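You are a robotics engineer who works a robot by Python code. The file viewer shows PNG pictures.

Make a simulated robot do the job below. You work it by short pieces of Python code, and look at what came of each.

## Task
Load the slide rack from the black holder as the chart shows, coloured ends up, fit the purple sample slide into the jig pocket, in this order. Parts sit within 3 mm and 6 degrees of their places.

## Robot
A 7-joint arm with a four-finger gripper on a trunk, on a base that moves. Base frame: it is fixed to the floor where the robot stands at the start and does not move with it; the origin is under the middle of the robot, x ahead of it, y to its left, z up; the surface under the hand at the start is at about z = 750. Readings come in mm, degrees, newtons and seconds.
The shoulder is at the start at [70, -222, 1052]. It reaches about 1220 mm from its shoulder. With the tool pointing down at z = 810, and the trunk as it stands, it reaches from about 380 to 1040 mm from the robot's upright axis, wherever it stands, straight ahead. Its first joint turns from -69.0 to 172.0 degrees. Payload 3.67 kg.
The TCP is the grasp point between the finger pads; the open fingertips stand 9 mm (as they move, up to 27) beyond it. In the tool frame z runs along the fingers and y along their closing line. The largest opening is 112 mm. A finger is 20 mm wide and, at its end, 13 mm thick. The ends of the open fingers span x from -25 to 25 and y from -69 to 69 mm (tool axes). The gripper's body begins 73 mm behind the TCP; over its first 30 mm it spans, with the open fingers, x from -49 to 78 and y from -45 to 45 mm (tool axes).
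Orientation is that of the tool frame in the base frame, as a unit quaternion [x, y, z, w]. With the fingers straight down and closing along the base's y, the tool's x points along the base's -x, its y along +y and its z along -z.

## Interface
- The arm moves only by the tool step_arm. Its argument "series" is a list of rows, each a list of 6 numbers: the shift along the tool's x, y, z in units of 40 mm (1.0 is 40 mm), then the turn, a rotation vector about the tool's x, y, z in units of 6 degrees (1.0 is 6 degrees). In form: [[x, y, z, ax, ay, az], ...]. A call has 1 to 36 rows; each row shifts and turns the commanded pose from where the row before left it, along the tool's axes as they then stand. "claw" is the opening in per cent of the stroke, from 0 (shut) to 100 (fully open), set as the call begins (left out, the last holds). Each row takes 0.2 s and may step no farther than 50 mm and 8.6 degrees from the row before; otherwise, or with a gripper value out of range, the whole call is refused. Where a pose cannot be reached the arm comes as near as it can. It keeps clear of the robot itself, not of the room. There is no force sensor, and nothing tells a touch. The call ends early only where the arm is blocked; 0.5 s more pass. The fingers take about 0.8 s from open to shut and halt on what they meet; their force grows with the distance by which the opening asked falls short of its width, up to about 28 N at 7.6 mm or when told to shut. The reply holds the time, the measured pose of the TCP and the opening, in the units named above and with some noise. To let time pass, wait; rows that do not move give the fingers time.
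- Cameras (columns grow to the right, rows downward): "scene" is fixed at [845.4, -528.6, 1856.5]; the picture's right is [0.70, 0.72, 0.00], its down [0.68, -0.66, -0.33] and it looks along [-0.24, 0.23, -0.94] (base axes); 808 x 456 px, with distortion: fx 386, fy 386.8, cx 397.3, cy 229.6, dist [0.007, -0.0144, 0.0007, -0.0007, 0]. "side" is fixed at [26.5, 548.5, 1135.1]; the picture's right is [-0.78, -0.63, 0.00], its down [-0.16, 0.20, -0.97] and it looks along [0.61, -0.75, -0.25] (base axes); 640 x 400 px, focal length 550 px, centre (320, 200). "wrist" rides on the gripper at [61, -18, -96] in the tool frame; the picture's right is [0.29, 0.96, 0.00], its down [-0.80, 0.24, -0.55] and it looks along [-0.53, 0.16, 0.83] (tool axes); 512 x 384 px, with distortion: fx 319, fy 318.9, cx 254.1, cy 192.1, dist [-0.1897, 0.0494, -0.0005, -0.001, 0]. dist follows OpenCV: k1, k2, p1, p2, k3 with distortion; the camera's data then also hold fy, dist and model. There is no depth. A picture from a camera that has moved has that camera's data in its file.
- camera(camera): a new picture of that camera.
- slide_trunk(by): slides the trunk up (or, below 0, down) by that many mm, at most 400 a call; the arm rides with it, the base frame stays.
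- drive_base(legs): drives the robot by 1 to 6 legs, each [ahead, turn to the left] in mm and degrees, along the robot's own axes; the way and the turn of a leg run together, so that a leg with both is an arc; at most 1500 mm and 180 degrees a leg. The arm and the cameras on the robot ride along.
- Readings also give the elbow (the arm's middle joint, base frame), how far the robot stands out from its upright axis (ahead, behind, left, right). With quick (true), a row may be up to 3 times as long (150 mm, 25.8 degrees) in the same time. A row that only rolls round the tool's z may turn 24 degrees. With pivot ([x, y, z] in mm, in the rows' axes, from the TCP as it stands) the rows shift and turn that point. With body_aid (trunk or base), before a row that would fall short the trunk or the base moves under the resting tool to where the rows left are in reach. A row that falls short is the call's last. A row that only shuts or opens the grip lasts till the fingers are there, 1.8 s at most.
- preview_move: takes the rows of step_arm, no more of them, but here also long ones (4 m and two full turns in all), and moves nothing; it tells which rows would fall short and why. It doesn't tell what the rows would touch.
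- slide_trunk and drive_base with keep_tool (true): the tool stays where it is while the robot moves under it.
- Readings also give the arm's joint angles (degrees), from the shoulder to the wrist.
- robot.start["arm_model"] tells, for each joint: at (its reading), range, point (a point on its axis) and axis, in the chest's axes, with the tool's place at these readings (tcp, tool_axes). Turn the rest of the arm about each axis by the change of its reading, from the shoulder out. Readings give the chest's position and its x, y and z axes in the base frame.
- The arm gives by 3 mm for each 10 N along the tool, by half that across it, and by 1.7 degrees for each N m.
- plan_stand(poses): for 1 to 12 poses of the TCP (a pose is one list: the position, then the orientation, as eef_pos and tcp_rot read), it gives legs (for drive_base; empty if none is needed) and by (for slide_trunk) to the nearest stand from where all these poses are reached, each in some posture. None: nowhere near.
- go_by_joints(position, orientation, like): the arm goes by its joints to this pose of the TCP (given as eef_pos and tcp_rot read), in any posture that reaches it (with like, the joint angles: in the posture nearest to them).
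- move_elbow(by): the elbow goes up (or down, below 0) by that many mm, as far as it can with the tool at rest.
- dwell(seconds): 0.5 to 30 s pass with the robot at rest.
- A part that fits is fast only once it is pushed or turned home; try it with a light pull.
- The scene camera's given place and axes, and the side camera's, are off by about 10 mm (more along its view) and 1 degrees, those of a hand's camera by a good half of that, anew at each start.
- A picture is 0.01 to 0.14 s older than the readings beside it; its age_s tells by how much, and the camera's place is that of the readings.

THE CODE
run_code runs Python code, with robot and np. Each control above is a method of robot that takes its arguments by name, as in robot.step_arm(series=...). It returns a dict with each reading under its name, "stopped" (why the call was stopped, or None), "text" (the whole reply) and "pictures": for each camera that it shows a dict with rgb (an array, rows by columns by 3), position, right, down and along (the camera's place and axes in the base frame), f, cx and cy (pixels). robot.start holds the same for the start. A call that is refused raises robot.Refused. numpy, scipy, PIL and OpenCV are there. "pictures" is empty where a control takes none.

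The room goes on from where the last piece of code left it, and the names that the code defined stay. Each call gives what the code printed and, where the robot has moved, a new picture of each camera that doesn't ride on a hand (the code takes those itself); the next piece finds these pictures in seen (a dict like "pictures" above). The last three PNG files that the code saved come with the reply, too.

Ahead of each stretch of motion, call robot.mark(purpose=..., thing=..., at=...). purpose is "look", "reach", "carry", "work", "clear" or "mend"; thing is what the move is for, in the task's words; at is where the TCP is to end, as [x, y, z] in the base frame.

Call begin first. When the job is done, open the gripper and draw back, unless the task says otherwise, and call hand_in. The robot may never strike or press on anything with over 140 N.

Request:
begin()

```text
The code runs in /workdir/runs/start0.
clock: 0.0
eef_pos: [628.1, 96.0, 1044.6]
tcp_rot: [0.0, 1.0, 0.001, 0.0]
finger_gap: 111.9
joint angles: [156.9, -5.2, 33.0, 103.5, -10.2, -54.6, 38.3]
elbow: [301.3, -154.6, 1514.0]
trunk travel left (down, up): [-500.0, 340.0]
robot x, y, heading: [-2.4, -0.3, -0.2]
stands out: [697.0, 280.0, 300.0, 300.0]
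chest position: [1.5, -0.4, 1051.8]
chest axes: [[1.0, 0.0, -0.0002], [0.0, 1.0, 0.0001], [0.0002, -0.0001, 1.0]]
at 0 s; pictures: scene, side
```

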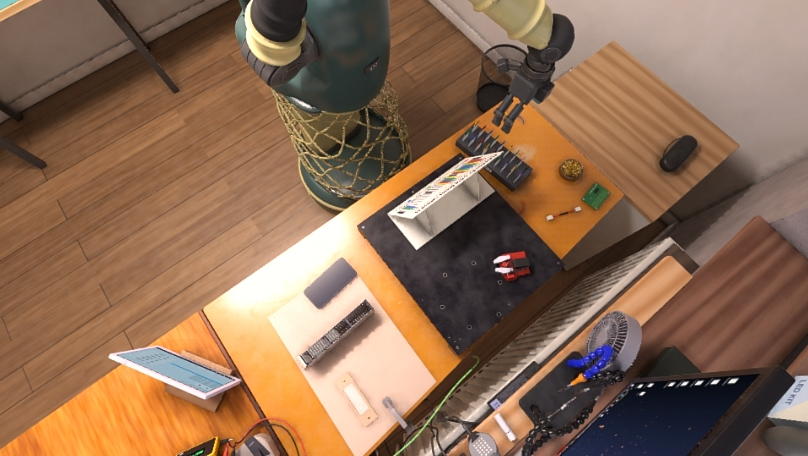

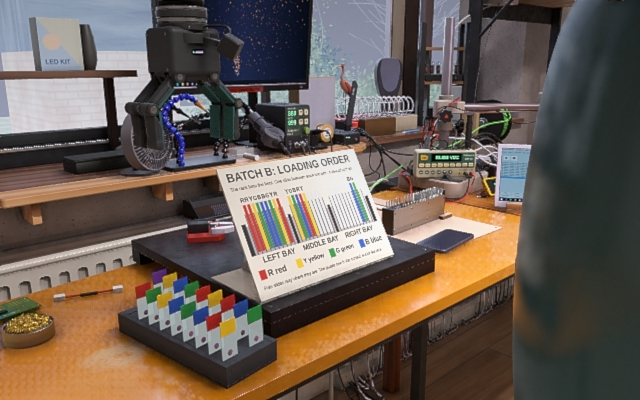

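```python
import cv2, json
from PIL import Image
print(robot.start.keys())
for k,v in robot.start.items():
    if k not in ('pictures','text'): print(k, v)
for k,p in robot.start['pictures'].items():
    print(k,{a:b for a,b in p.items() if a!='rgb'})
r=robot.camera(camera='wrist')
print(r['text'])
p=r['pictures']['wrist']
print({a:b for a,b in p.items() if a!='rgb'})
def up(rgb,name,box=None,s=3):
    im=Image.fromarray(rgb)
    if box: im=im.crop(box)
    im=im.resize((int(im.width*s),int(im.height*s)),Image.LANCZOS); im.save(name)
up(p['rgb'],'w0.png',s=2)
up(robot.start['pictures']['side']['rgb'],'side_chart.png',(200,135,410,315),6)
up(robot.start['pictures']['scene']['rgb'],'scene_z.png',(260,100,640,456),3.5)
```

```text
dict_keys(['stopped', 'text', 'clock', 'eef_pos', 'tcp_rot', 'finger_gap', 'joint angles', 'elbow', 'trunk travel left (down, up)', 'robot x, y, heading', 'stands out', 'chest position', 'chest axes', 'pictures', 'arm_model'])
stopped None
clock 0.0
eef_pos [628.1, 96.0, 1044.6]
tcp_rot [0.0, 1.0, 0.001, 0.0]
finger_gap 111.9
joint angles [156.9, -5.2, 33.0, 103.5, -10.2, -54.6, 38.3]
elbow [301.3, -154.6, 1514.0]
trunk travel left (down, up) [-500.0, 340.0]
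robot x, y, heading [-2.4, -0.3, -0.2]
stands out [697.0, 280.0, 300.0, 300.0]
chest position [1.5, -0.4, 1051.8]
chest axes [[1.0, 0.0, -0.0002], [0.0, 1.0, 0.0001], [0.0002, -0.0001, 1.0]]
arm_model {'at': [156.85, -5.23, 32.99, 103.54, -10.16, -54.58, 38.34], 'range': [[-66.0, 170.0], [-23.0, 147.0], [-147.0, 147.0], [2.0, 144.0], [-164.0, 164.0], [-115.0, 115.0], [-172.0, 172.0]], 'point': [[69.8, -136.0, 0.1], [69.8, -221.3, 0.1], [130.9, -207.1, 143.0], [300.8, -154.1, 462.6], [419.3, -68.5, 402.9], [628.0, 96.6, 213.9], [628.0, 96.6, 158.9]], 'axis': [[0.0, -1.0, 0.0001], [0.9196, -0.0001, -0.3929], [0.3913, 0.0913, 0.9157], [-0.5307, 0.8353, 0.1435], [0.6393, 0.5057, -0.5793], [0.6206, -0.7841, 0.0003], [0.0004, 0.0, -1.0]], 'slides': [False, False, False, False, False, False, False], 'tcp': [628.1, 96.6, -7.6], 'tool_axes': [[-1.0, -0.0004, -0.0004], [-0.0004, 1.0, 0.0], [0.0004, 0.0, -1.0]]}
scene {'position': array([ 845.4, -528.6, 1856.5]), 'right': array([0.6957, 0.7183, 0.    ]), 'down': array([ 0.6776, -0.6563, -0.3319]), 'along': array([-0.2384,  0.2309, -0.9433]), 'f': 386.0, 'cx': 397.3, 'cy': 229.6, 'fy': 386.8, 'dist': array([ 0.007 , -0.0144,  0.0007, -0.0007,  0.    ]), 'model': 'radial', 'age_s': 0.041}
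wrist {'position': array([ 568.8,   77. , 1138. ]), 'right': array([-0.2891,  0.9573, -0.    ]), 'down': array([0.7969, 0.2406, 0.5541]), 'along': array([ 0.5305,  0.1602, -0.8324]), 'f': 319.0, 'cx': 254.1, 'cy': 192.1, 'fy': 318.9, 'dist': array([-0.1897,  0.0494, -0.0005, -0.001 ,  0.    ]), 'model': 'radial', 'age_s': 0.027}
side {'position': array([  26.5,  548.5, 1135.1]), 'right': array([-0.7772, -0.6293,  0.    ]), 'down': array([-0.159 ,  0.1964, -0.9675]), 'along': array([ 0.6089, -0.7519, -0.2527]), 'f': 549.5, 'cx': 320.0, 'cy': 200.0, 'age_s': 0.052}
taken
{'position': array([ 568.8,   77. , 1138. ]), 'right': array([-0.2891,  0.9573, -0.    ]), 'down': array([0.7969, 0.2406, 0.5541]), 'along': array([ 0.5305,  0.1602, -0.8324]), 'f': 319.0, 'cx': 254.1, 'cy': 192.1, 'fy': 318.9, 'dist': array([-0.1897,  0.0494, -0.0005, -0.001 ,  0.    ]), 'model': 'radial', 'age_s': 0.027}
at 0 s; pictures: w0.png, side_chart.png, scene_z.png
```

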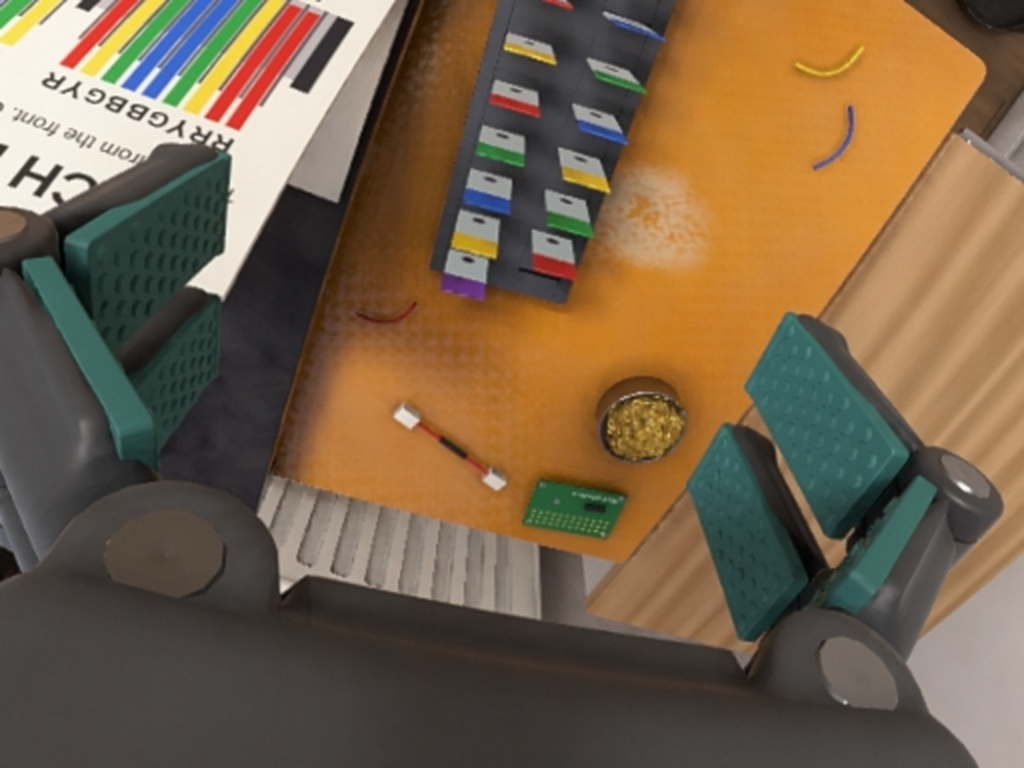

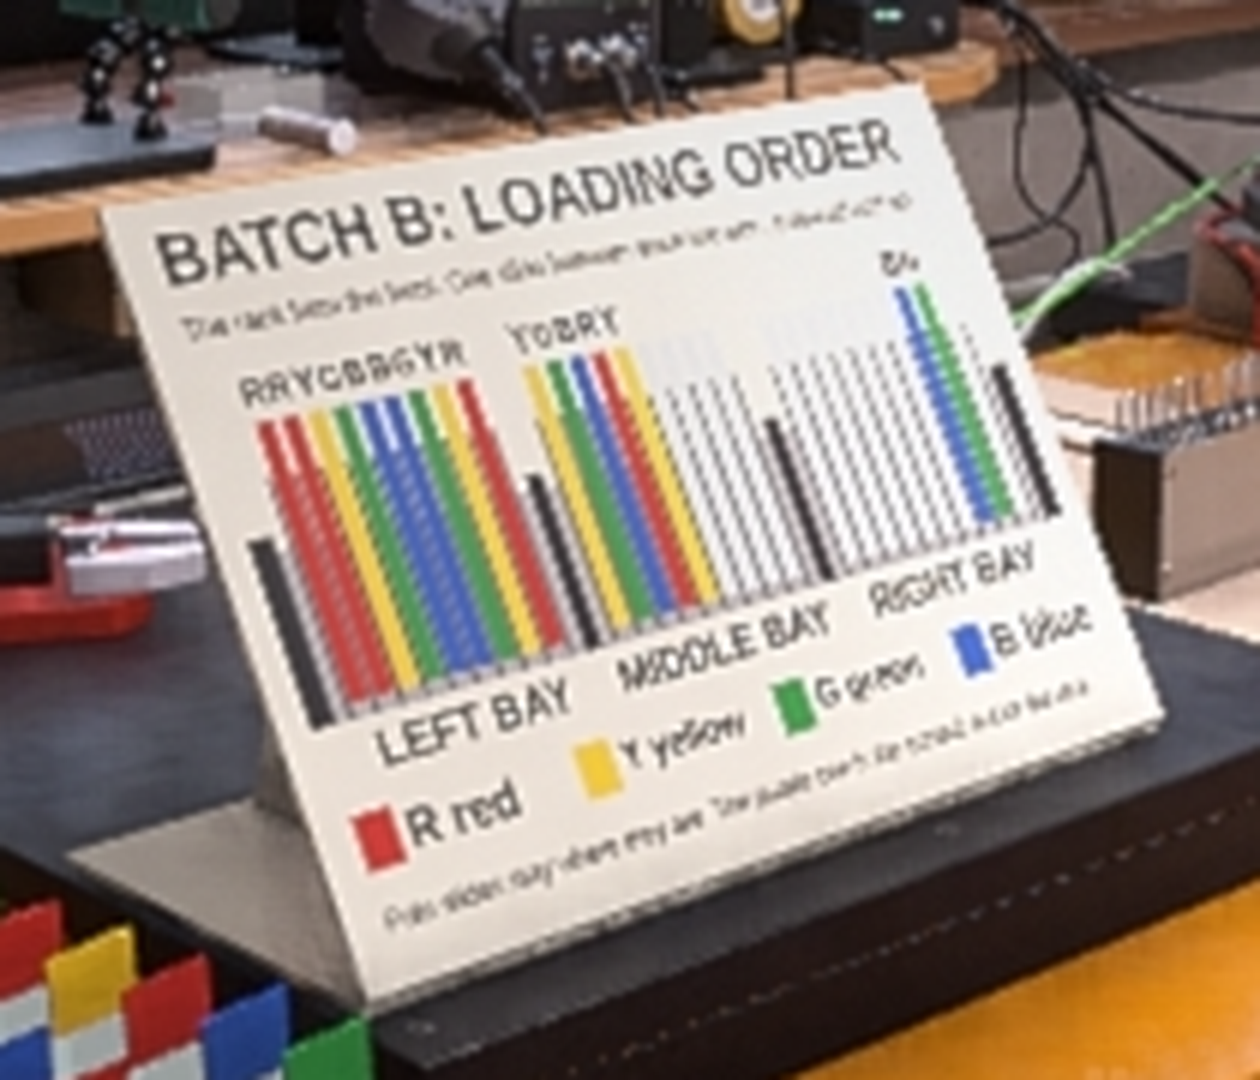

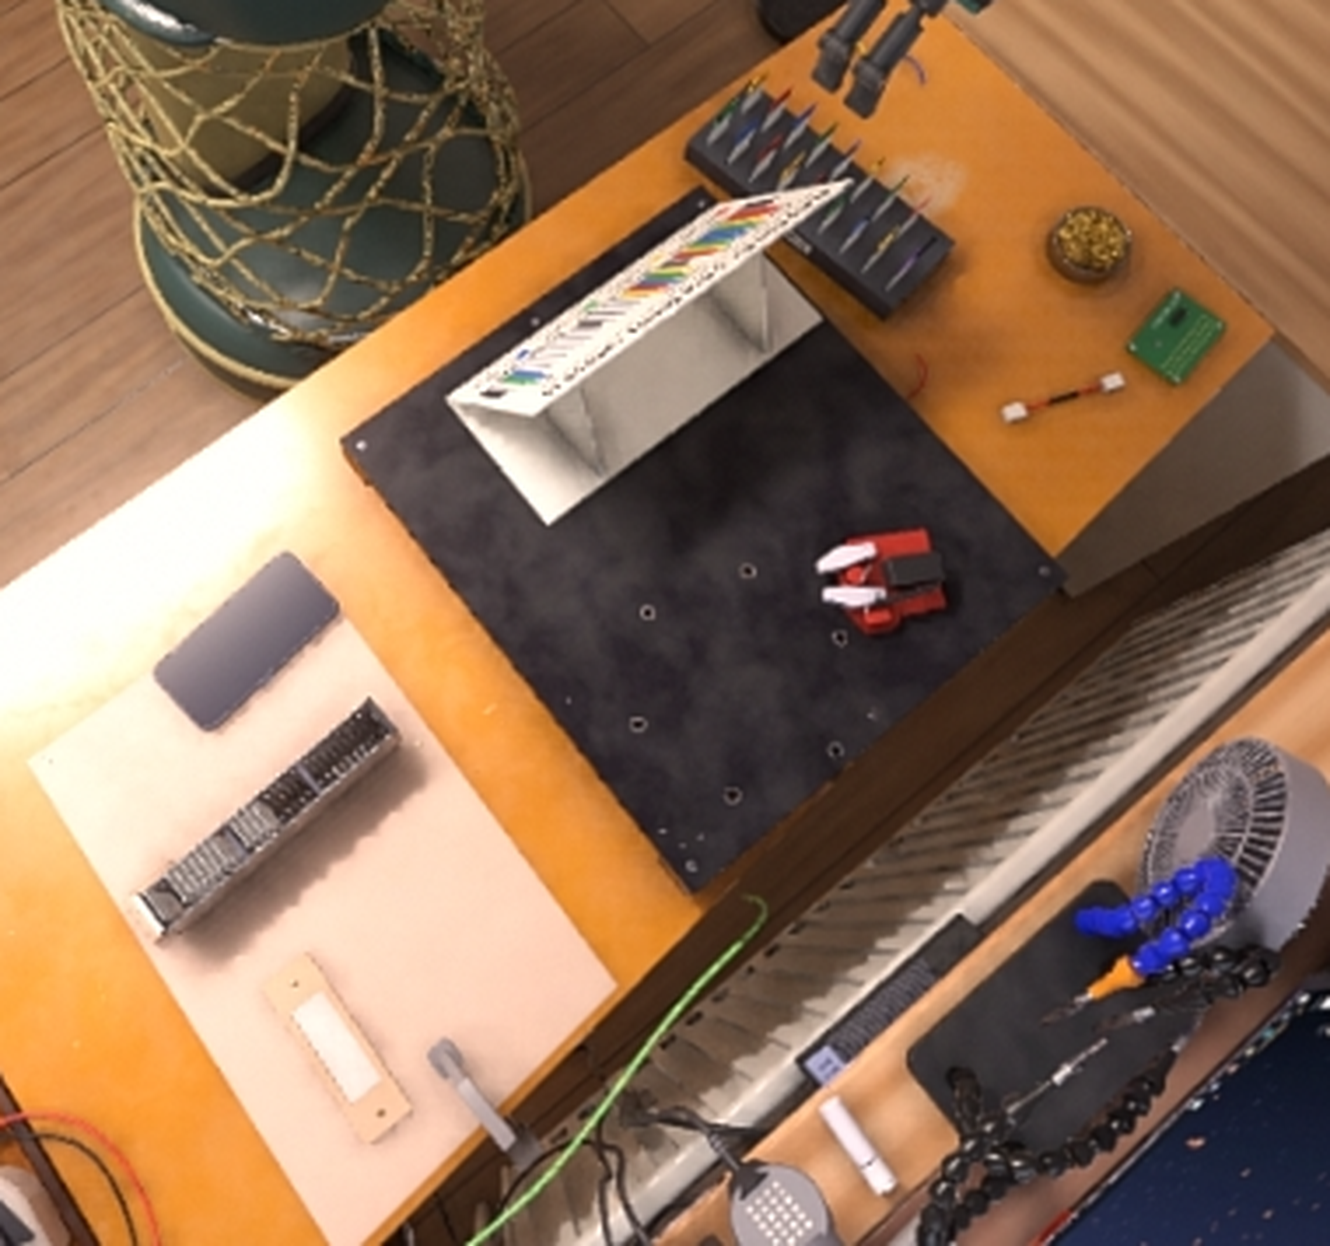

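```python
from scipy.spatial.transform import Rotation as Rot
def grab(cam,n=6):
    ps=[robot.camera(camera=cam)['pictures'][cam] for _ in range(n)]
    p=dict(ps[-1]); p['rgb']=np.mean([q['rgb'].astype(float) for q in ps],0).round().astype(np.uint8)
    p['position']=np.mean([q['position'] for q in ps],0)
    return p
def Kof(p): return np.array([[p['f'],0,p['cx']],[0,p.get('fy',p['f']),p['cy']],[0,0,1.]])
def Dof(p): return np.array(p.get('dist',np.zeros(5)),float)
def Rof(p): return np.array([p['right'],p['down'],p['along']]).T
def ray(p,uv):
    uv=np.array(uv,float).reshape(-1,1,2)
    n=cv2.undistortPointsIter(uv,Kof(p),Dof(p),None,None,(3,50,1e-9)).reshape(-1,2)
    d=np.c_[n,np.ones(len(n))]@Rof(p).T
    return d/np.linalg.norm(d,axis=1,keepdims=True)
def onz(p,uv,z):
    d=ray(p,uv); t=(z-p['position'][2])/d[:,2]
    return p['position']+d*t[:,None]
def proj(p,X):
    X=np.array(X,float).reshape(-1,3)
    c=(X-p['position'])@Rof(p)
    return cv2.projectPoints(c,np.zeros(3),np.zeros(3),Kof(p),Dof(p))[0].reshape(-1,2)
def tri(obs):
    A=np.zeros((3,3));b=np.zeros(3)
    for p,uv in obs:
        d=ray(p,uv)[0];M=np.eye(3)-np.outer(d,d);A+=M;b+=M@p['position']
    X=np.linalg.solve(A,b)
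    return X,[np.round(proj(p,X)[0]-uv,1) for p,uv in obs]
S0=grab('scene',8);D0=grab('side',8);W0=grab('wrist',6)
up(D0['rgb'],'side_holder.png',(105,255,295,395),7)
up(D0['rgb'],'side_rack.png',(370,160,520,270),8)
up(S0['rgb'],'scene_rack.png',(280,280,430,440),8)
np.set_printoptions(precision=1,suppress=True,linewidth=150)
print(onz(S0,[(298,359),(306,367),(367,300),(374,308)],800))
print(onz(S0,[(347,373),(336,382),(366,426),(378,416)],760))
print(onz(S0,[(456,143),(513,190),(532,169)],775))
print(onz(S0,[(268,318),(436,381),(358,226),(458,354),(565,266)],750))
```

```text
[[ 654.2 -701.6  800. ]
 [ 683.7 -699.2  800. ]
 [ 666.7 -470.5  800. ]
 [ 695.8 -471.4  800. ]]
[[ 765.1 -637.   760. ]
 [ 761.5 -672.6  760. ]
 [ 893.5 -686.1  760. ]
 [ 898.  -648.4  760. ]]
[[491.5  77.7 775. ]
 [727.4  82.1 775. ]
 [721.9 180.7 775. ]]
[[ 501.8 -701.2  750. ]
 [ 944.6 -480.8  750. ]
 [ 474.1 -335.7  750. ]
 [ 938.8 -388.4  750. ]
 [ 990.2   17.9  750. ]]
at 0 s; pictures: side_holder.png, side_rack.png, scene_rack.png
```

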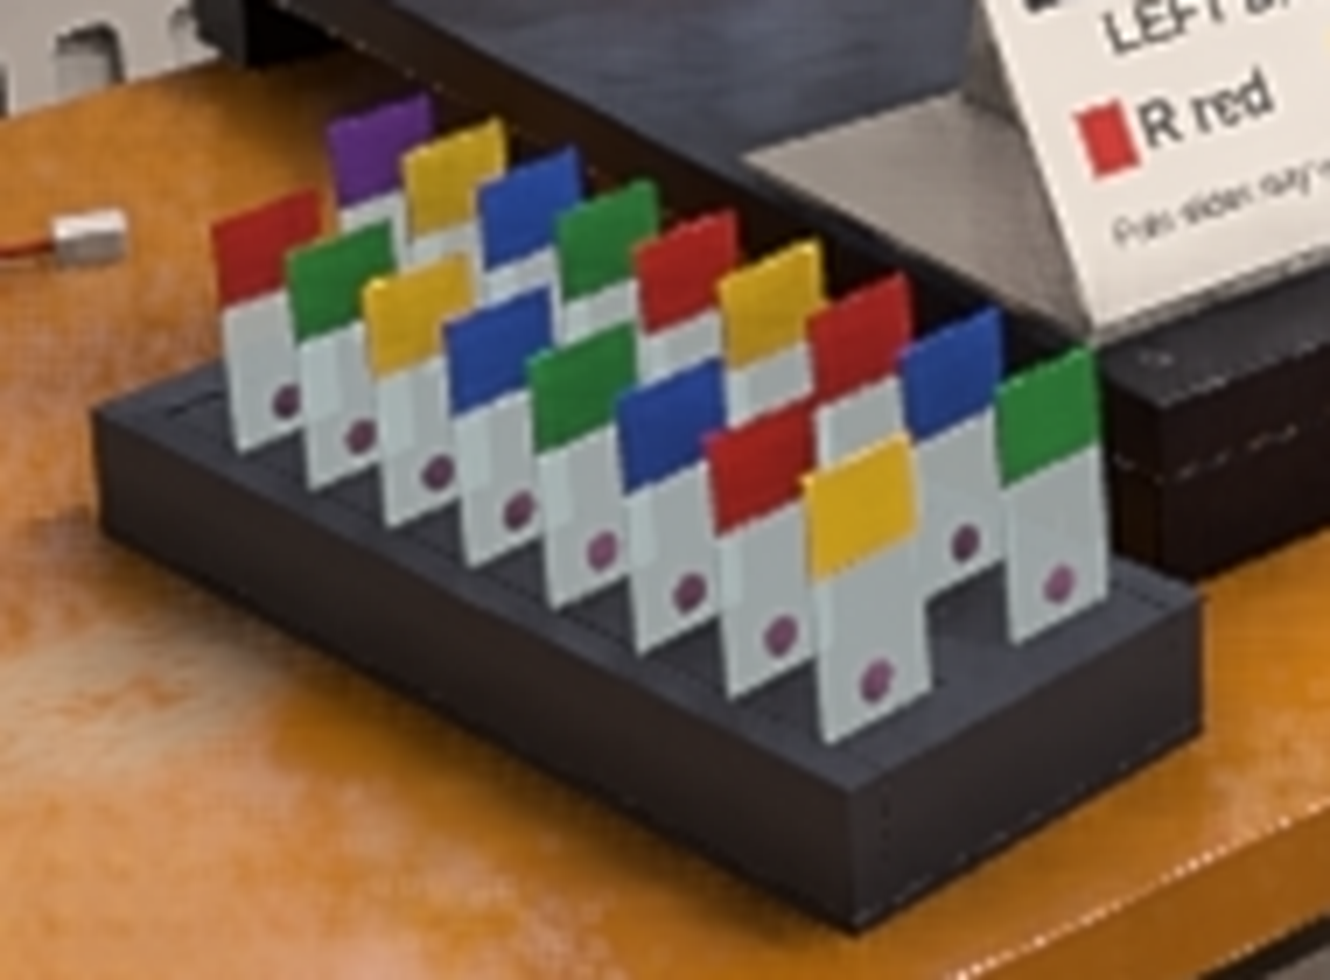

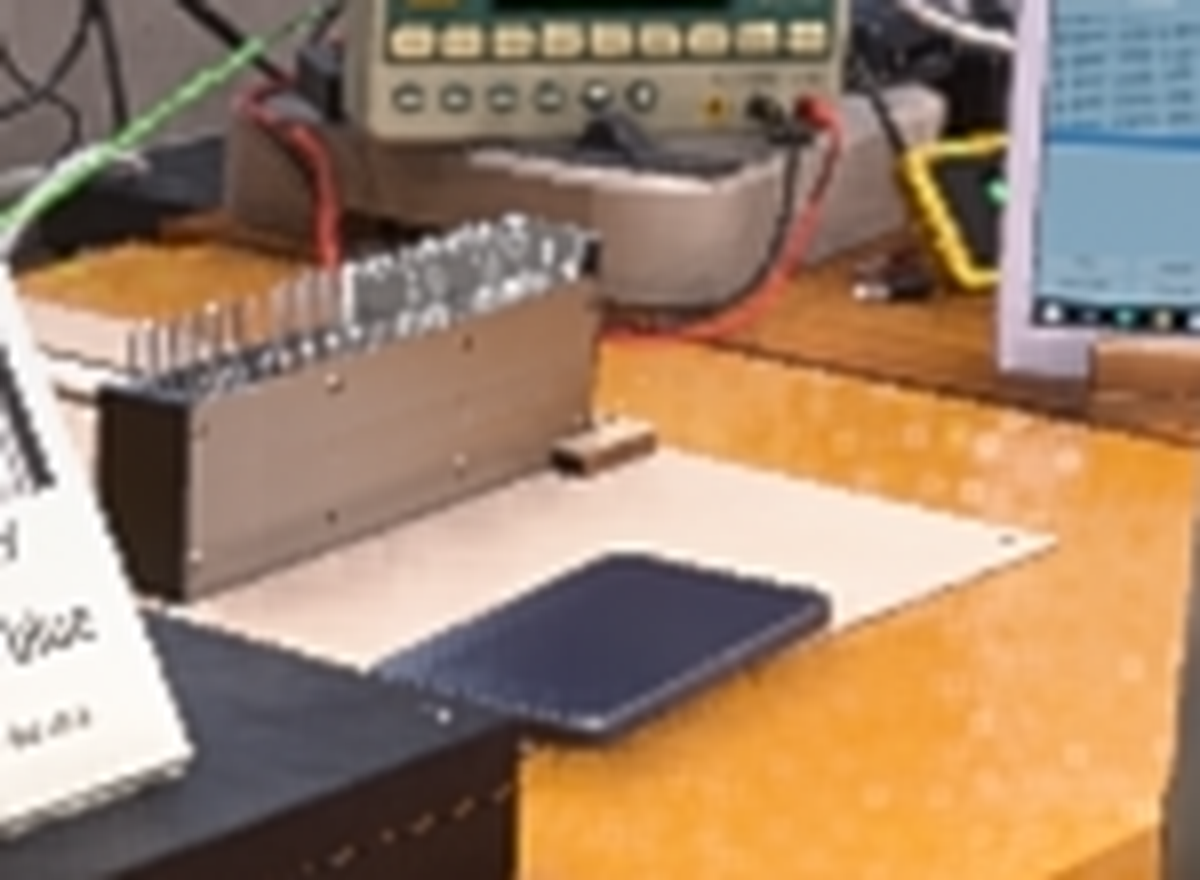

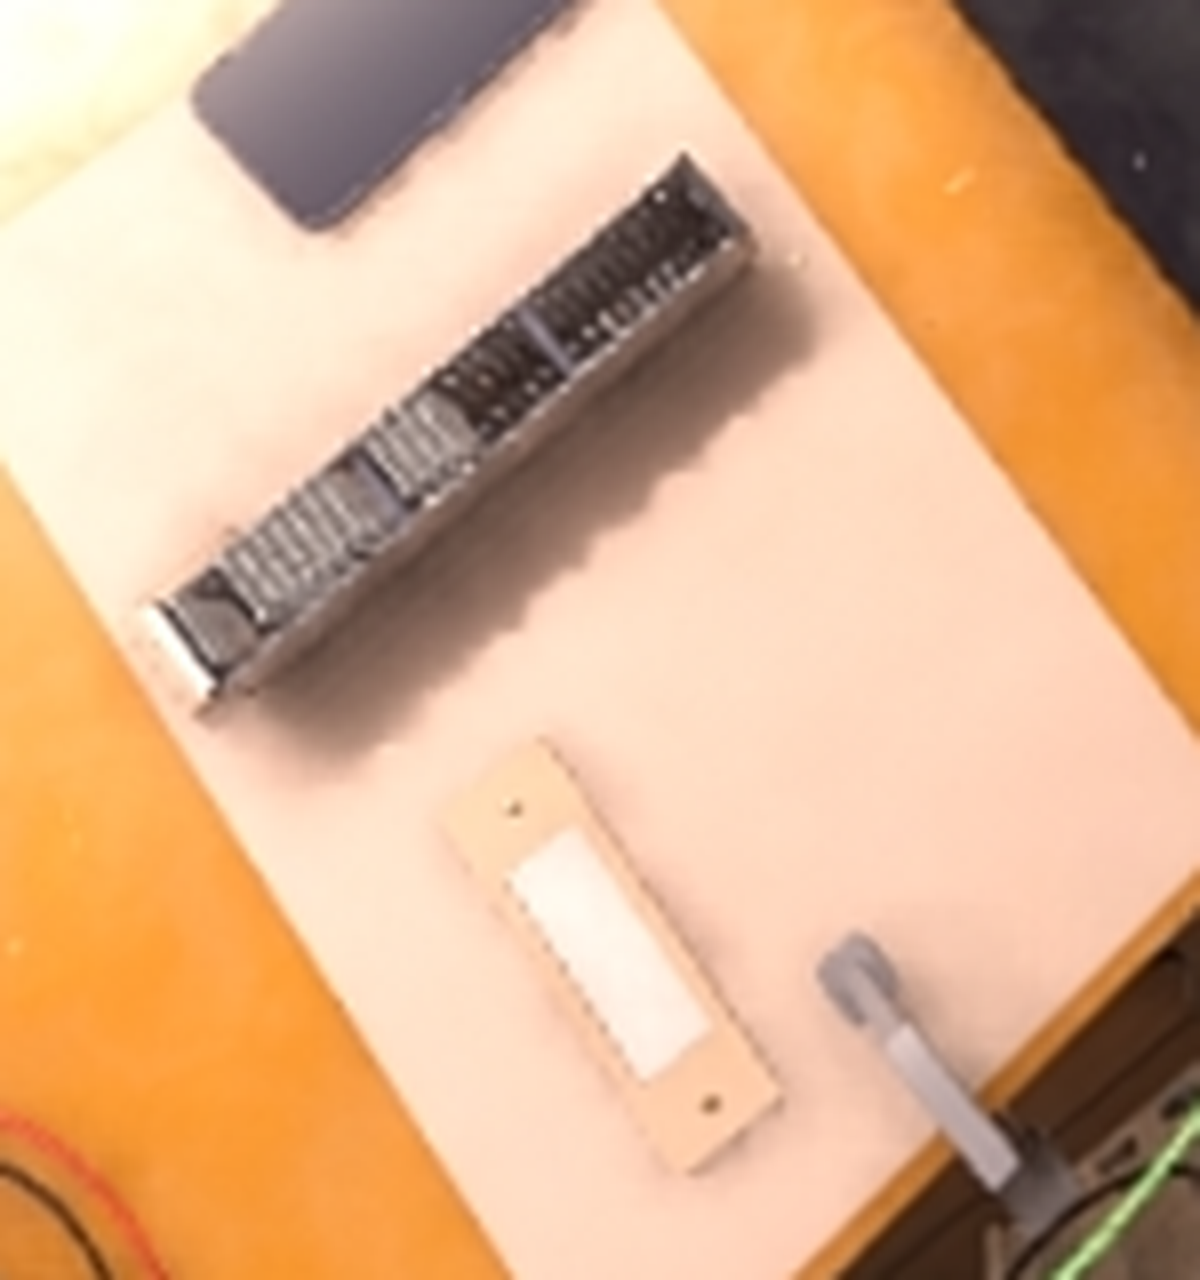

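```python
def sd(u,v,box=(105,255),s=7): return np.array([box[0]+(u+.5)/s-.5,box[1]+(v+.5)/s-.5])
def wz(u,v,s=2): return np.array([(u+.5)/s-.5,(v+.5)/s-.5])
# slide top corners side/wrist
pairs={'purpleL':(sd(328,122),wz(484,299)),'purpleR':(sd(429,94),wz(442,291)),
'redL':(sd(212,222),wz(576,281)),'redR':(sd(318,189),wz(531,272)),
'yel2L':(sd(720,280),wz(557,64)),'yel2R':(sd(820,242),wz(503,49)),
'blueL':(sd(615,400),wz(664,41)),'blueR':(sd(722,360),wz(606,20))}
for k,(a,b) in pairs.items(): print(k,*tri([(D0,a),(W0,b)]))
sc=lambda u,v: sd(u,v,(260,100),3.5)
ch=lambda u,v: sd(u,v,(200,135),6)
print('chart TL',*tri([(D0,ch(102,207)),(S0,sc(852,180))]))
print('chart TR',*tri([(D0,ch(920,85)),(S0,sc(535,415))]))
print('chart BR',*tri([(D0,ch(1165,718)),(S0,sc(446,398))]))
rk=lambda u,v: sd(u,v,(370,160),8)
sr=lambda u,v: sd(u,v,(280,280),8)
print('rack near-left top',*tri([(D0,rk(190,405)),(S0,sr(685,153))]))
print('rack far-left top',*tri([(D0,rk(102,388)),(S0,sr(752,232))]))
print('mat corner',*tri([(D0,rk(1057,541)),(S0,sc(28,764))]))
print('holder near R top',*tri([(D0,sd(1202,592)),(S0,sc(686,150))]))
print('holder far L top',*tri([(D0,sd(92,412)),(S0,sc(955,240)),(W0,wz(567,303))]))
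up(W0['rgb'],'w0z.png',(200,0,360,170),7)
up(S0['rgb'],'s0z.png',(445,110,545,200),11)
up(D0['rgb'],'d0z.png',(215,165,395,300),8)
```

```text
purpleL [718.3 106.2 819.8] [array([-2.4, -0.7]), array([-1.6, -2.8])]
purpleR [719.3  81.6 818.7] [array([-3.5, -0.9]), array([-2.5, -4.2])]
redL [693.6 151.  818.6] [array([-2.7, -0.9]), array([-1.7, -3.1])]
redR [695.8 125.6 817. ] [array([-3.2, -0.9]), array([-2.1, -3.8])]
yel2L [590.5 105.1 817.9] [array([-3. , -0.1]), array([-2.2, -3.8])]
yel2R [591.4  78.8 816.5] [array([-3.1,  0. ]), array([-2.4, -4. ])]
blueL [565.  150.  817.3] [array([-2.7, -0.2]), array([-1.7, -3.2])]
blueR [566.  122.4 814.5] [array([-1.5, -0. ]), array([-1. , -1.8])]
chart TL [654.4  28.6 975.9] [array([-5.2, -1.4]), array([-3.1,  0.5])]
chart TR [ 619.7 -268.5  969.7] [array([-4.2,  0.1]), array([-3.1, -0.5])]
chart BR [ 513.9 -256.4  790.3] [array([-2.8,  0.2]), array([-1.6, -0.4])]
rack near-left top [ 653.9 -475.8  799.7] [array([-3.6,  0.3]), array([-2.8, -0.7])]
rack far-left top [ 687.4 -478.7  798.2] [array([-4.4,  0.3]), array([-3.6, -0.8])]
mat corner [ 488.9 -707.7  734.3] [array([-3.2,  0.8]), array([-2.5, -1. ])]
holder near R top [486.9  76.7 773.9] [array([-2.4, -0.2]), array([-1., -0.])]
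holder far L top [722.1 168.1 779.9] [array([-4.8, -4.6]), array([-2.5,  2.6]), array([ 5.4, -2.9])]
at 0 s; pictures: w0z.png, s0z.png, d0z.png
```

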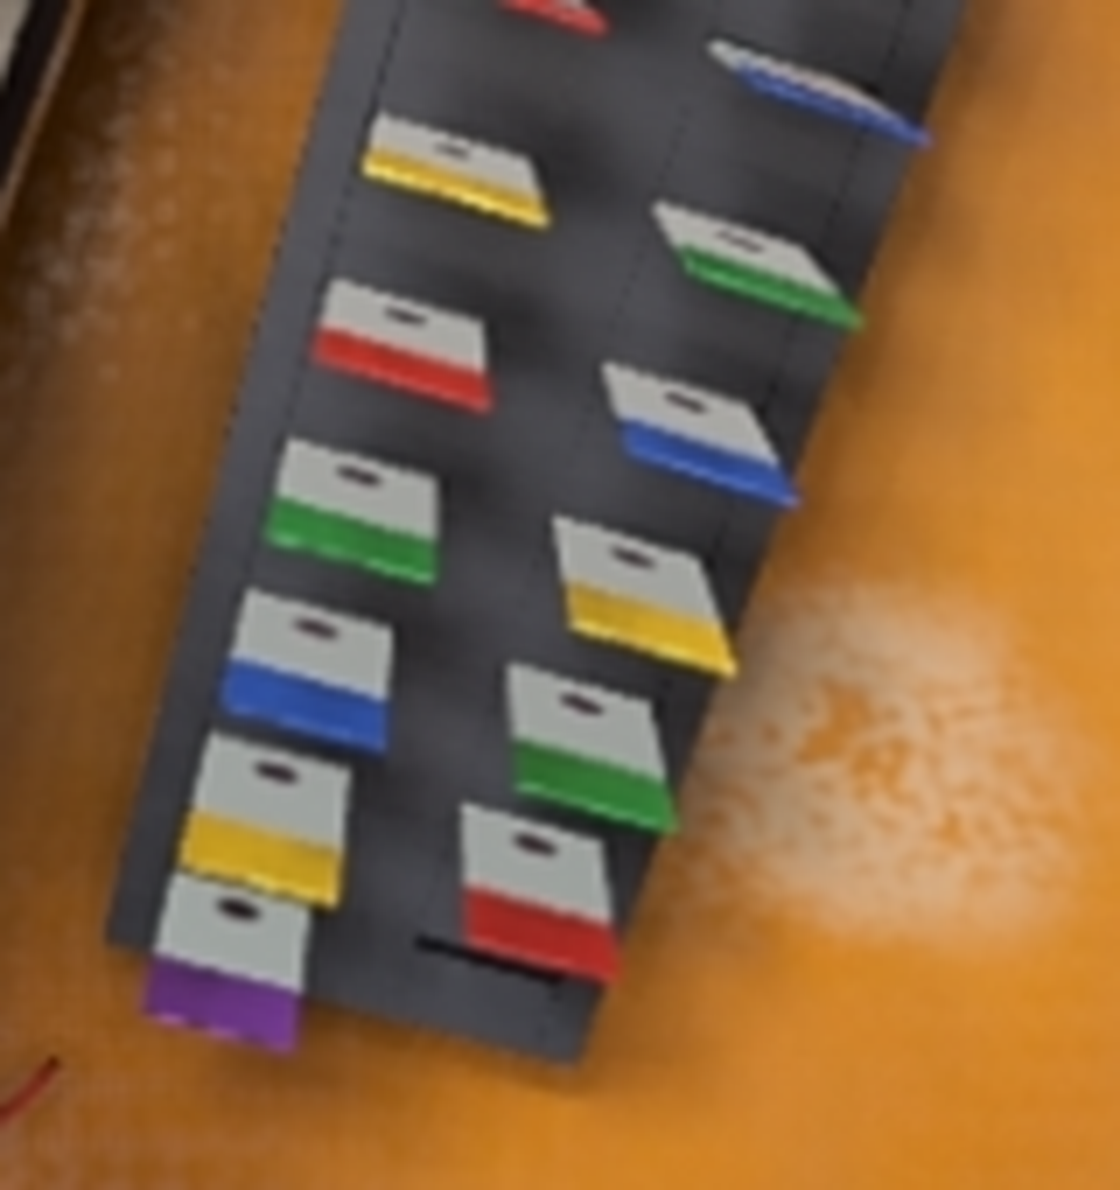

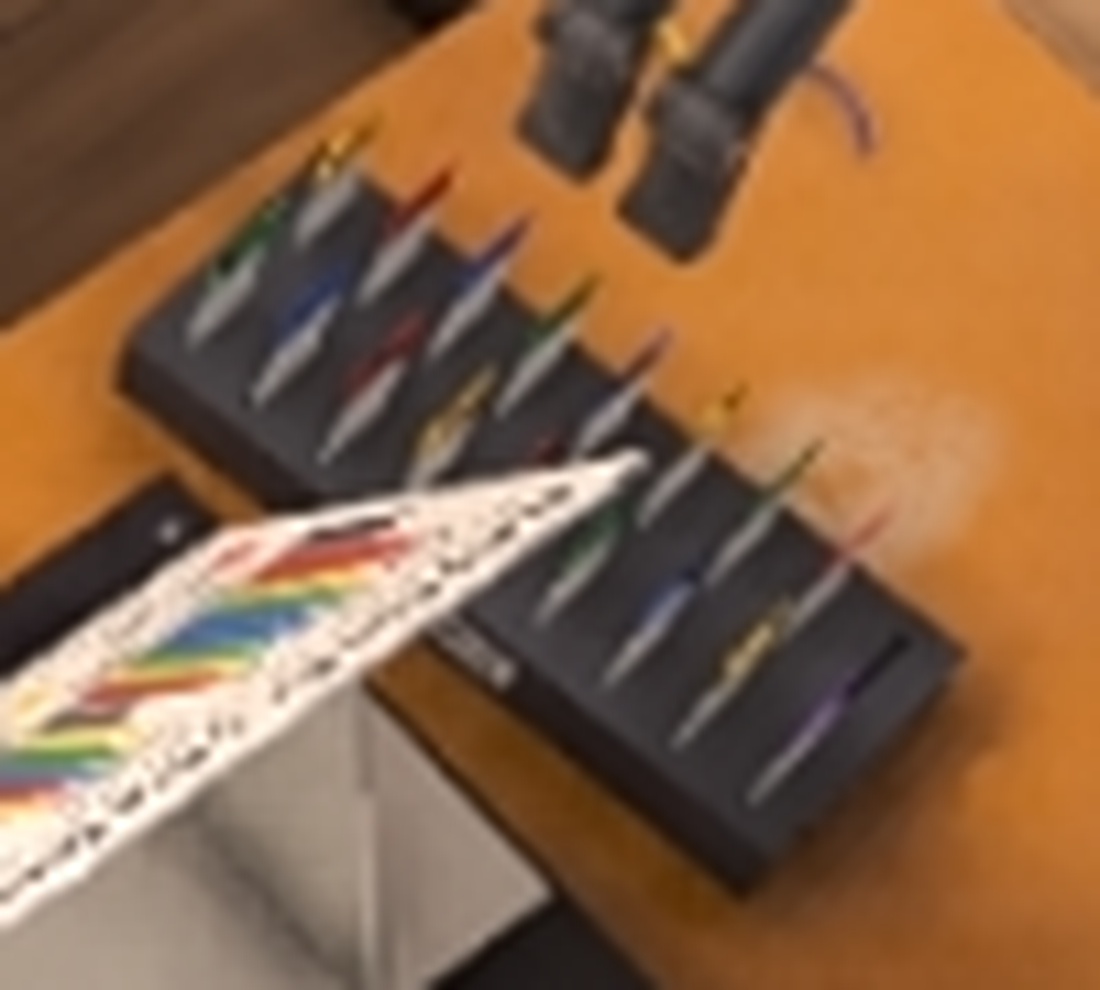

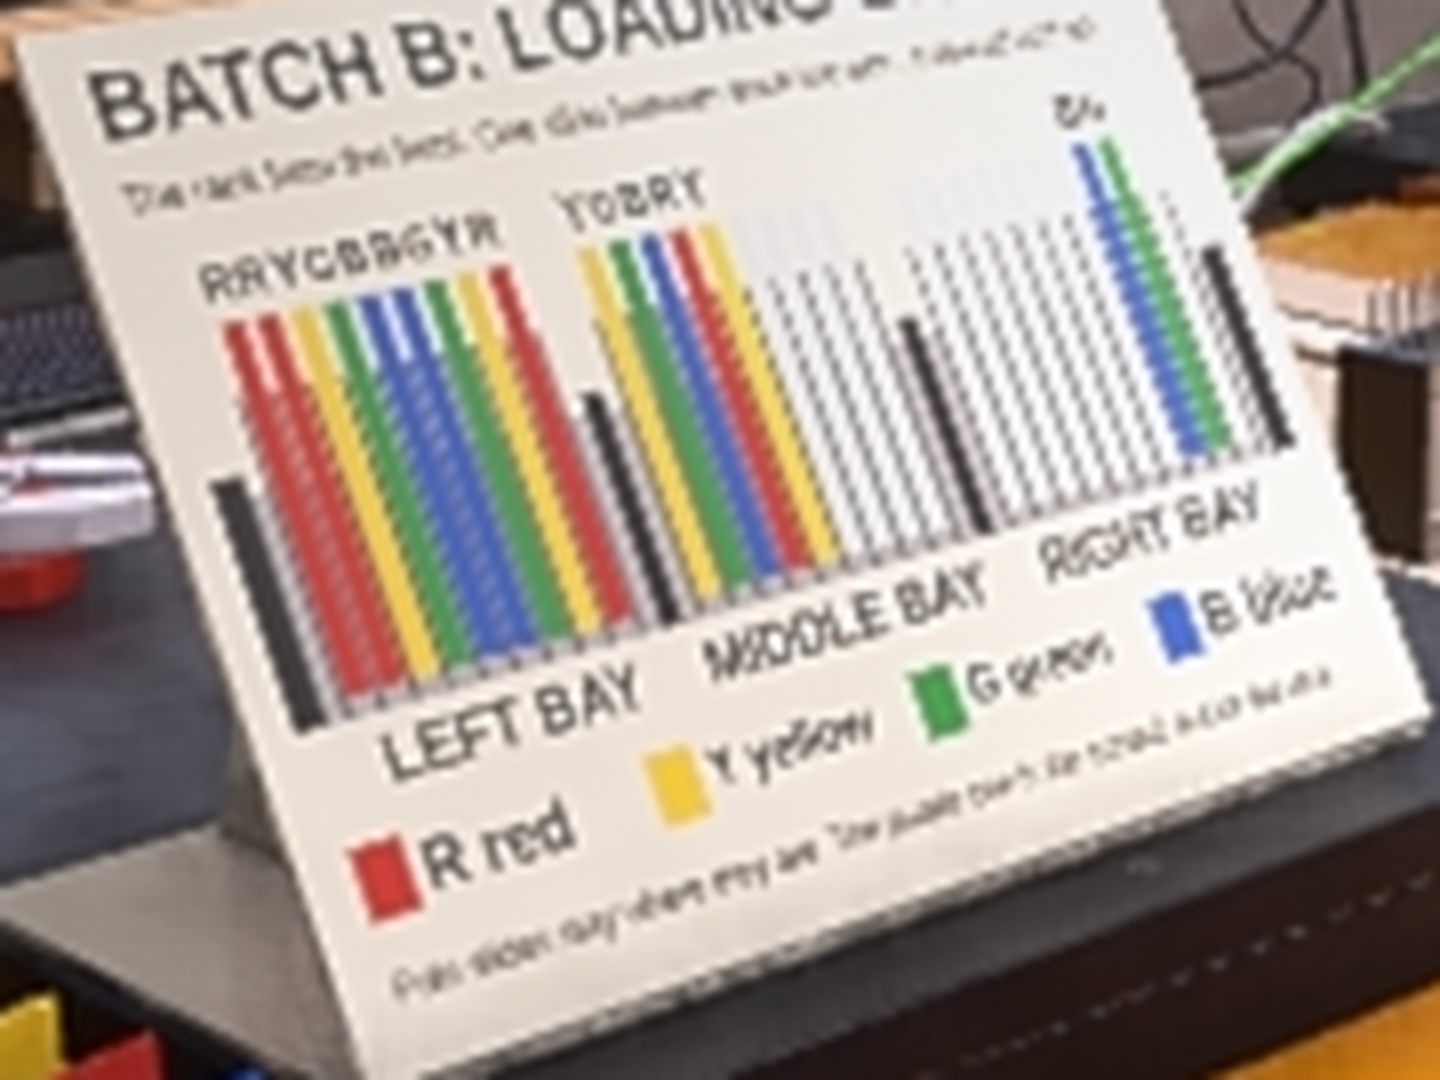

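```python
from scipy.spatial.transform import Slerp
from scipy.optimize import least_squares
R_START=Rot.from_quat([0,1,0,0])
def yawR(deg): return Rot.from_euler('z',deg,degrees=True)*R_START
cmd={'p':np.array(robot.start['eef_pos'],float),'R':Rot.from_quat(robot.start['tcp_rot'])}
last={}
def rows_for(poses,p=None,R=None):
    p=cmd['p'].copy() if p is None else np.array(p,float); R=cmd['R'] if R is None else R
    rows=[]
    for q,Q in poses:
        d=R.inv().apply(np.array(q,float)-p)/40
        w=np.degrees((R.inv()*Q).as_rotvec())/6
        rows.append([float(x) for x in np.r_[d,w]]); p=np.array(q,float);R=Q
    return rows
def run(poses,claw=None,show=True):
    rows=rows_for(poses)
    kw={} if claw is None else {'claw':claw}
    r=robot.step_arm(series=rows,**kw)
    cmd['p']=np.array(poses[-1][0],float);cmd['R']=poses[-1][1]
    last.clear();last.update(r)
    e=np.array(r['eef_pos'])-cmd['p']; w=np.degrees((Rot.from_quat(r['tcp_rot'])*cmd['R'].inv()).as_rotvec())
    if show or r['stopped']: print('t',r['clock'],'pos',r['eef_pos'],'err',np.round(e,1),'rot',np.round(w,2).tolist(),'gap',r['finger_gap'],'stop',r['stopped'],'j',r['joint angles'])
    return r
def line(p1,R1=None,v=40,w=7.5,n=None,p0=None,R0=None,ease=True):
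    p0=cmd['p'] if p0 is None else np.array(p0,float);R0=cmd['R'] if R0 is None else R0;R1=R0 if R1 is None else R1
    p1=np.array(p1,float)
    ang=np.degrees((R0.inv()*R1).magnitude())
    k=1.3 if ease else 1
    if n is None: n=max(1,int(np.ceil(k*max(np.linalg.norm(p1-p0)/v,ang/w))))
    t=np.arange(1,n+1)/n
    if ease: t=0.45*t+0.55*(3*t*t-2*t**3)
    sl=Slerp([0,1],Rot.concatenate([R0,R1]))
    return [(p0+(p1-p0)*s,sl(min(s,1))) for s in t]
def shot(n=5):
    rs=[robot.camera(camera='wrist') for _ in range(n)]
    ps=[r['pictures']['wrist'] for r in rs]
    p=dict(ps[-1]); p['rgb']=np.mean([q['rgb'].astype(float) for q in ps],0).round().astype(np.uint8)
    for k in ('position','right','down','along'): p[k]=np.mean([q[k] for q in ps],0)
    p['all']=np.array([q['position'] for q in ps])
    return p
robot.mark(purpose='reach',thing='red slide in the black holder',at=[694,138,840])
r=run(line([660,120,975],yawR(-45)),claw=12)
print(r['text'])
W1=shot(); print(W1['all'],W1['right'],W1['down'],W1['along'])
print(robot.camera(camera='wrist').keys())
up(W1['rgb'],'w1.png',s=2.5)
```

```text
t 2.1 pos [659.5, 119.9, 974.6] err [-0.5 -0.1 -0.4] rot [-0.11, 0.04, -0.03] gap 13.7 stop None j [151.5, -11.8, 29.3, 100.4, -5.9, -49.5, 79.8]
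clock: 2.1
eef_pos: [659.5, 119.9, 974.6]
tcp_rot: [0.383, 0.924, -0.001, 0.0]
finger_gap: 13.7
joint angles: [151.5, -11.8, 29.3, 100.4, -5.9, -49.5, 79.8]
elbow: [338.1, -95.2, 1479.7]
joints allow a turn about the tool's z of: [10.0, -300.0]
trunk travel left (down, up): [-500.0, 340.0]
robot x, y, heading: [-2.4, -0.3, -0.2]
stands out: [729.0, 280.0, 300.0, 301.0]
chest position: [1.5, -0.6, 1051.5]
chest axes: [[1.0, 0.0, -0.0002], [0.0, 1.0, 0.0003], [0.0002, -0.0003, 1.0]]
[[ 605.4  149.5 1068.5]
 [ 605.4  149.5 1068.5]
 [ 605.4  149.5 1068.5]
 [ 605.4  149.5 1068.5]
 [ 605.4  149.5 1068.5]] [ 0.5  0.9 -0. ] [ 0.7 -0.4  0.6] [ 0.5 -0.3 -0.8]
dict_keys(['stopped', 'text', 'taken', 'pictures'])
at 2 s; pictures: scene, side, w1.png
```

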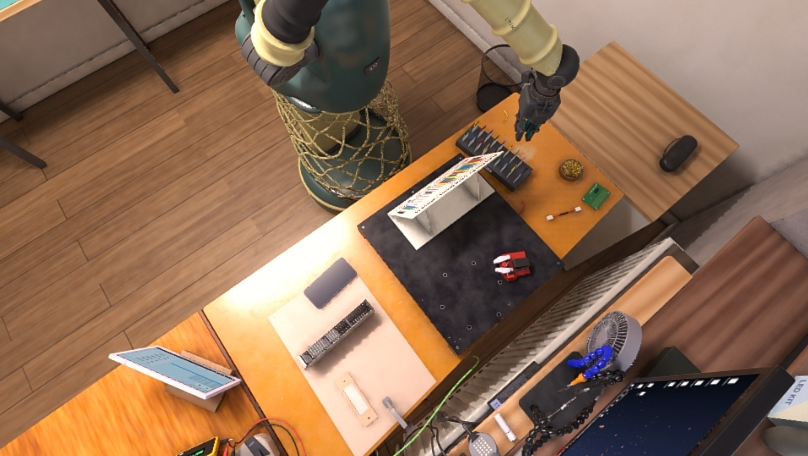

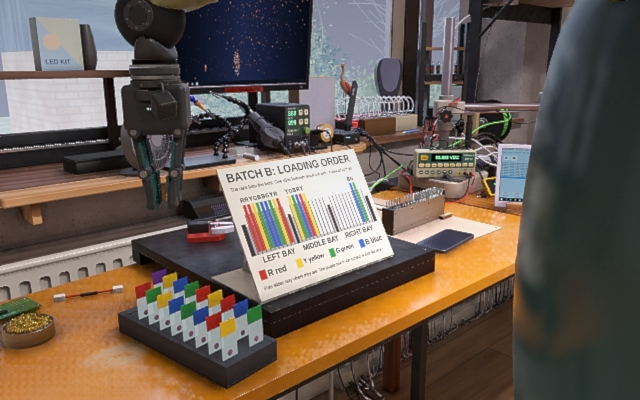

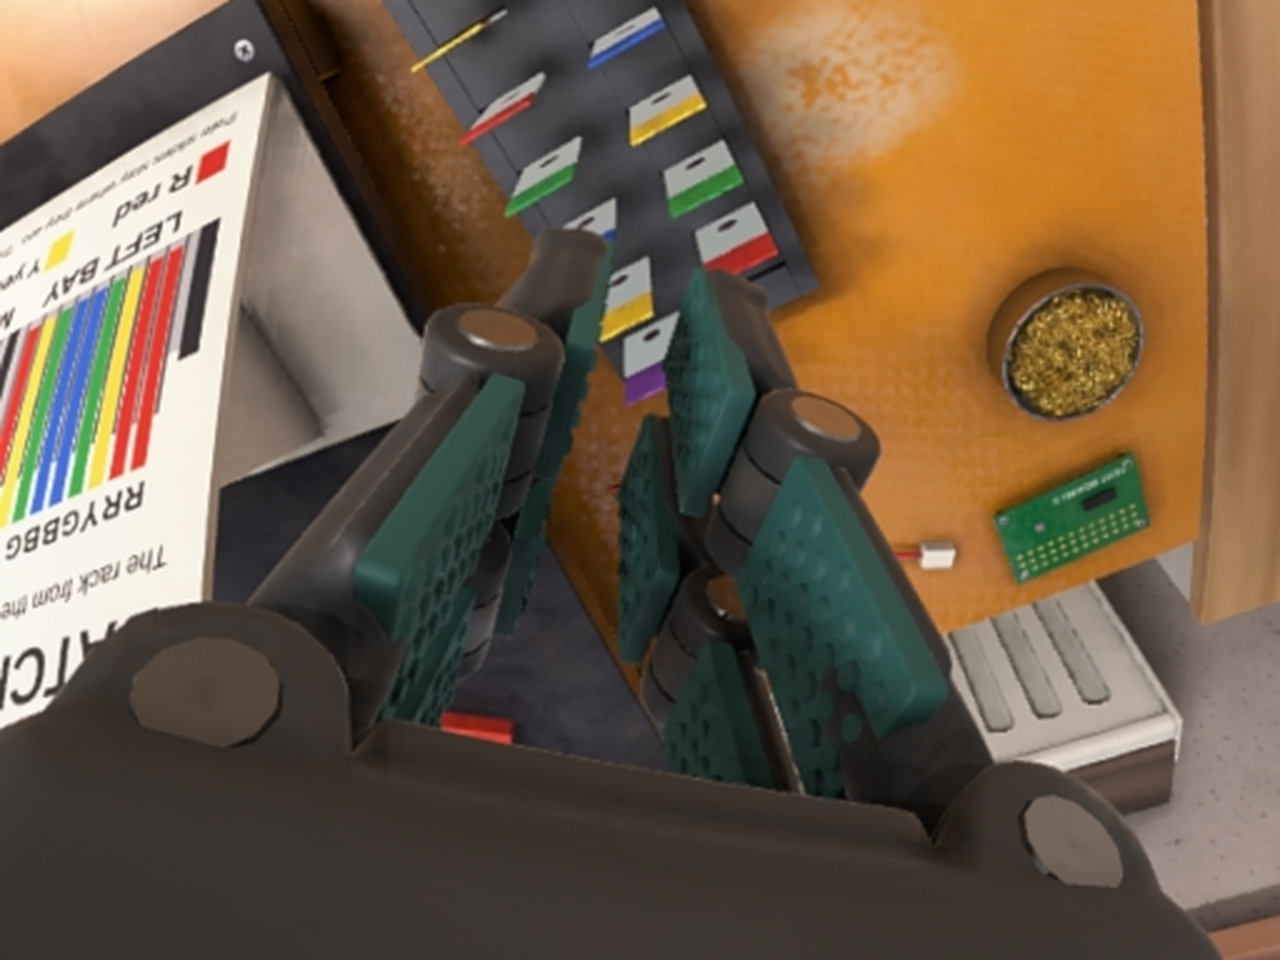

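```python
def prev(poses):
    r=robot.preview_move(series=rows_for(poses)); print(r['text']); return r
prev(line([694,138,900],yawR(-90)))
print('----')
prev(line([694,138,900],yawR(90),w=25))
for W,r_ in ((W0,robot.start),(W1,last)):
    R=Rot.from_quat(r_['tcp_rot'])
    print(np.round(R.inv().apply(W['position']-np.array(r_['eef_pos'])),2).tolist(), np.round(R.inv().as_matrix()@Rof(W),4).T.tolist())
```

```text
every row is in reach
----
every row is in reach
[59.3, -18.81, -93.44] [[0.2891, 0.9573, 0.0019], [-0.7969, 0.2417, -0.5536], [-0.5305, 0.1585, 0.8327]]
[59.1, -17.53, -93.91] [[0.2903, 0.9569, -0.0012], [-0.7965, 0.2409, -0.5545], [-0.5305, 0.162, 0.8321]]
at 2 s; pictures: scene, side
```

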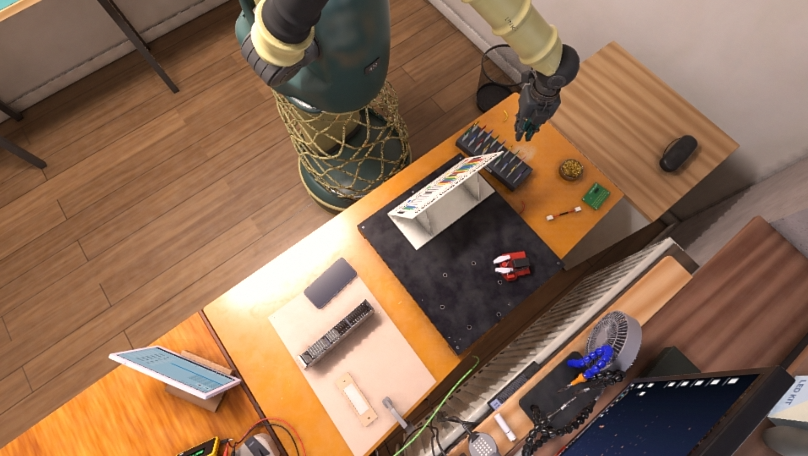

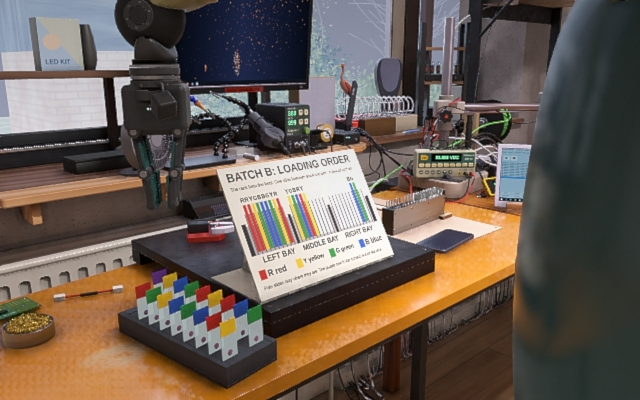

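```python
TH=14
def oriR(yaw,th=TH): return yawR(yaw)*Rot.from_euler('y',-th,degrees=True)
TIP=27.
def tcp_for(T,R): return np.array(T,float)-R.apply([0,0,TIP])
D1=grab('side',4);S1=grab('scene',4); r1=dict(last)
RH=oriR(-90)
r=run(line(tcp_for([694,138,885],RH),RH))
print(r['text'])
W2=shot(); D2=grab('side',4);S2=grab('scene',4); r2=dict(last)
up(W2['rgb'],'w2.png',s=2.5)
up(D2['rgb'],'d2.png',(60,90,300,340),4)
```

```text
t 5.6 pos [694.0, 144.4, 911.3] err [ 0.  -0.1  0.1] rot [-0.14, -0.17, -0.06] gap 13.7 stop None j [136.3, -10.1, 39.5, 90.7, -35.6, -63.1, 148.3]
clock: 5.6
eef_pos: [694.0, 144.4, 911.3]
tcp_rot: [0.702, 0.701, -0.086, 0.088]
finger_gap: 13.7
joint angles: [136.3, -10.1, 39.5, 90.7, -35.6, -63.1, 148.3]
elbow: [440.6, -105.5, 1398.9]
joints allow a turn about the tool's z of: [30.0, -340.0]
trunk travel left (down, up): [-500.0, 340.0]
robot x, y, heading: [-2.4, -0.3, -0.2]
stands out: [756.0, 280.0, 300.0, 300.0]
chest position: [-1.0, -0.9, 1051.9]
chest axes: [[1.0, 0.0, -0.0001], [0.0, 1.0, 0.0002], [0.0001, -0.0002, 1.0]]
at 6 s; pictures: scene, side, w2.png, d2.png
```

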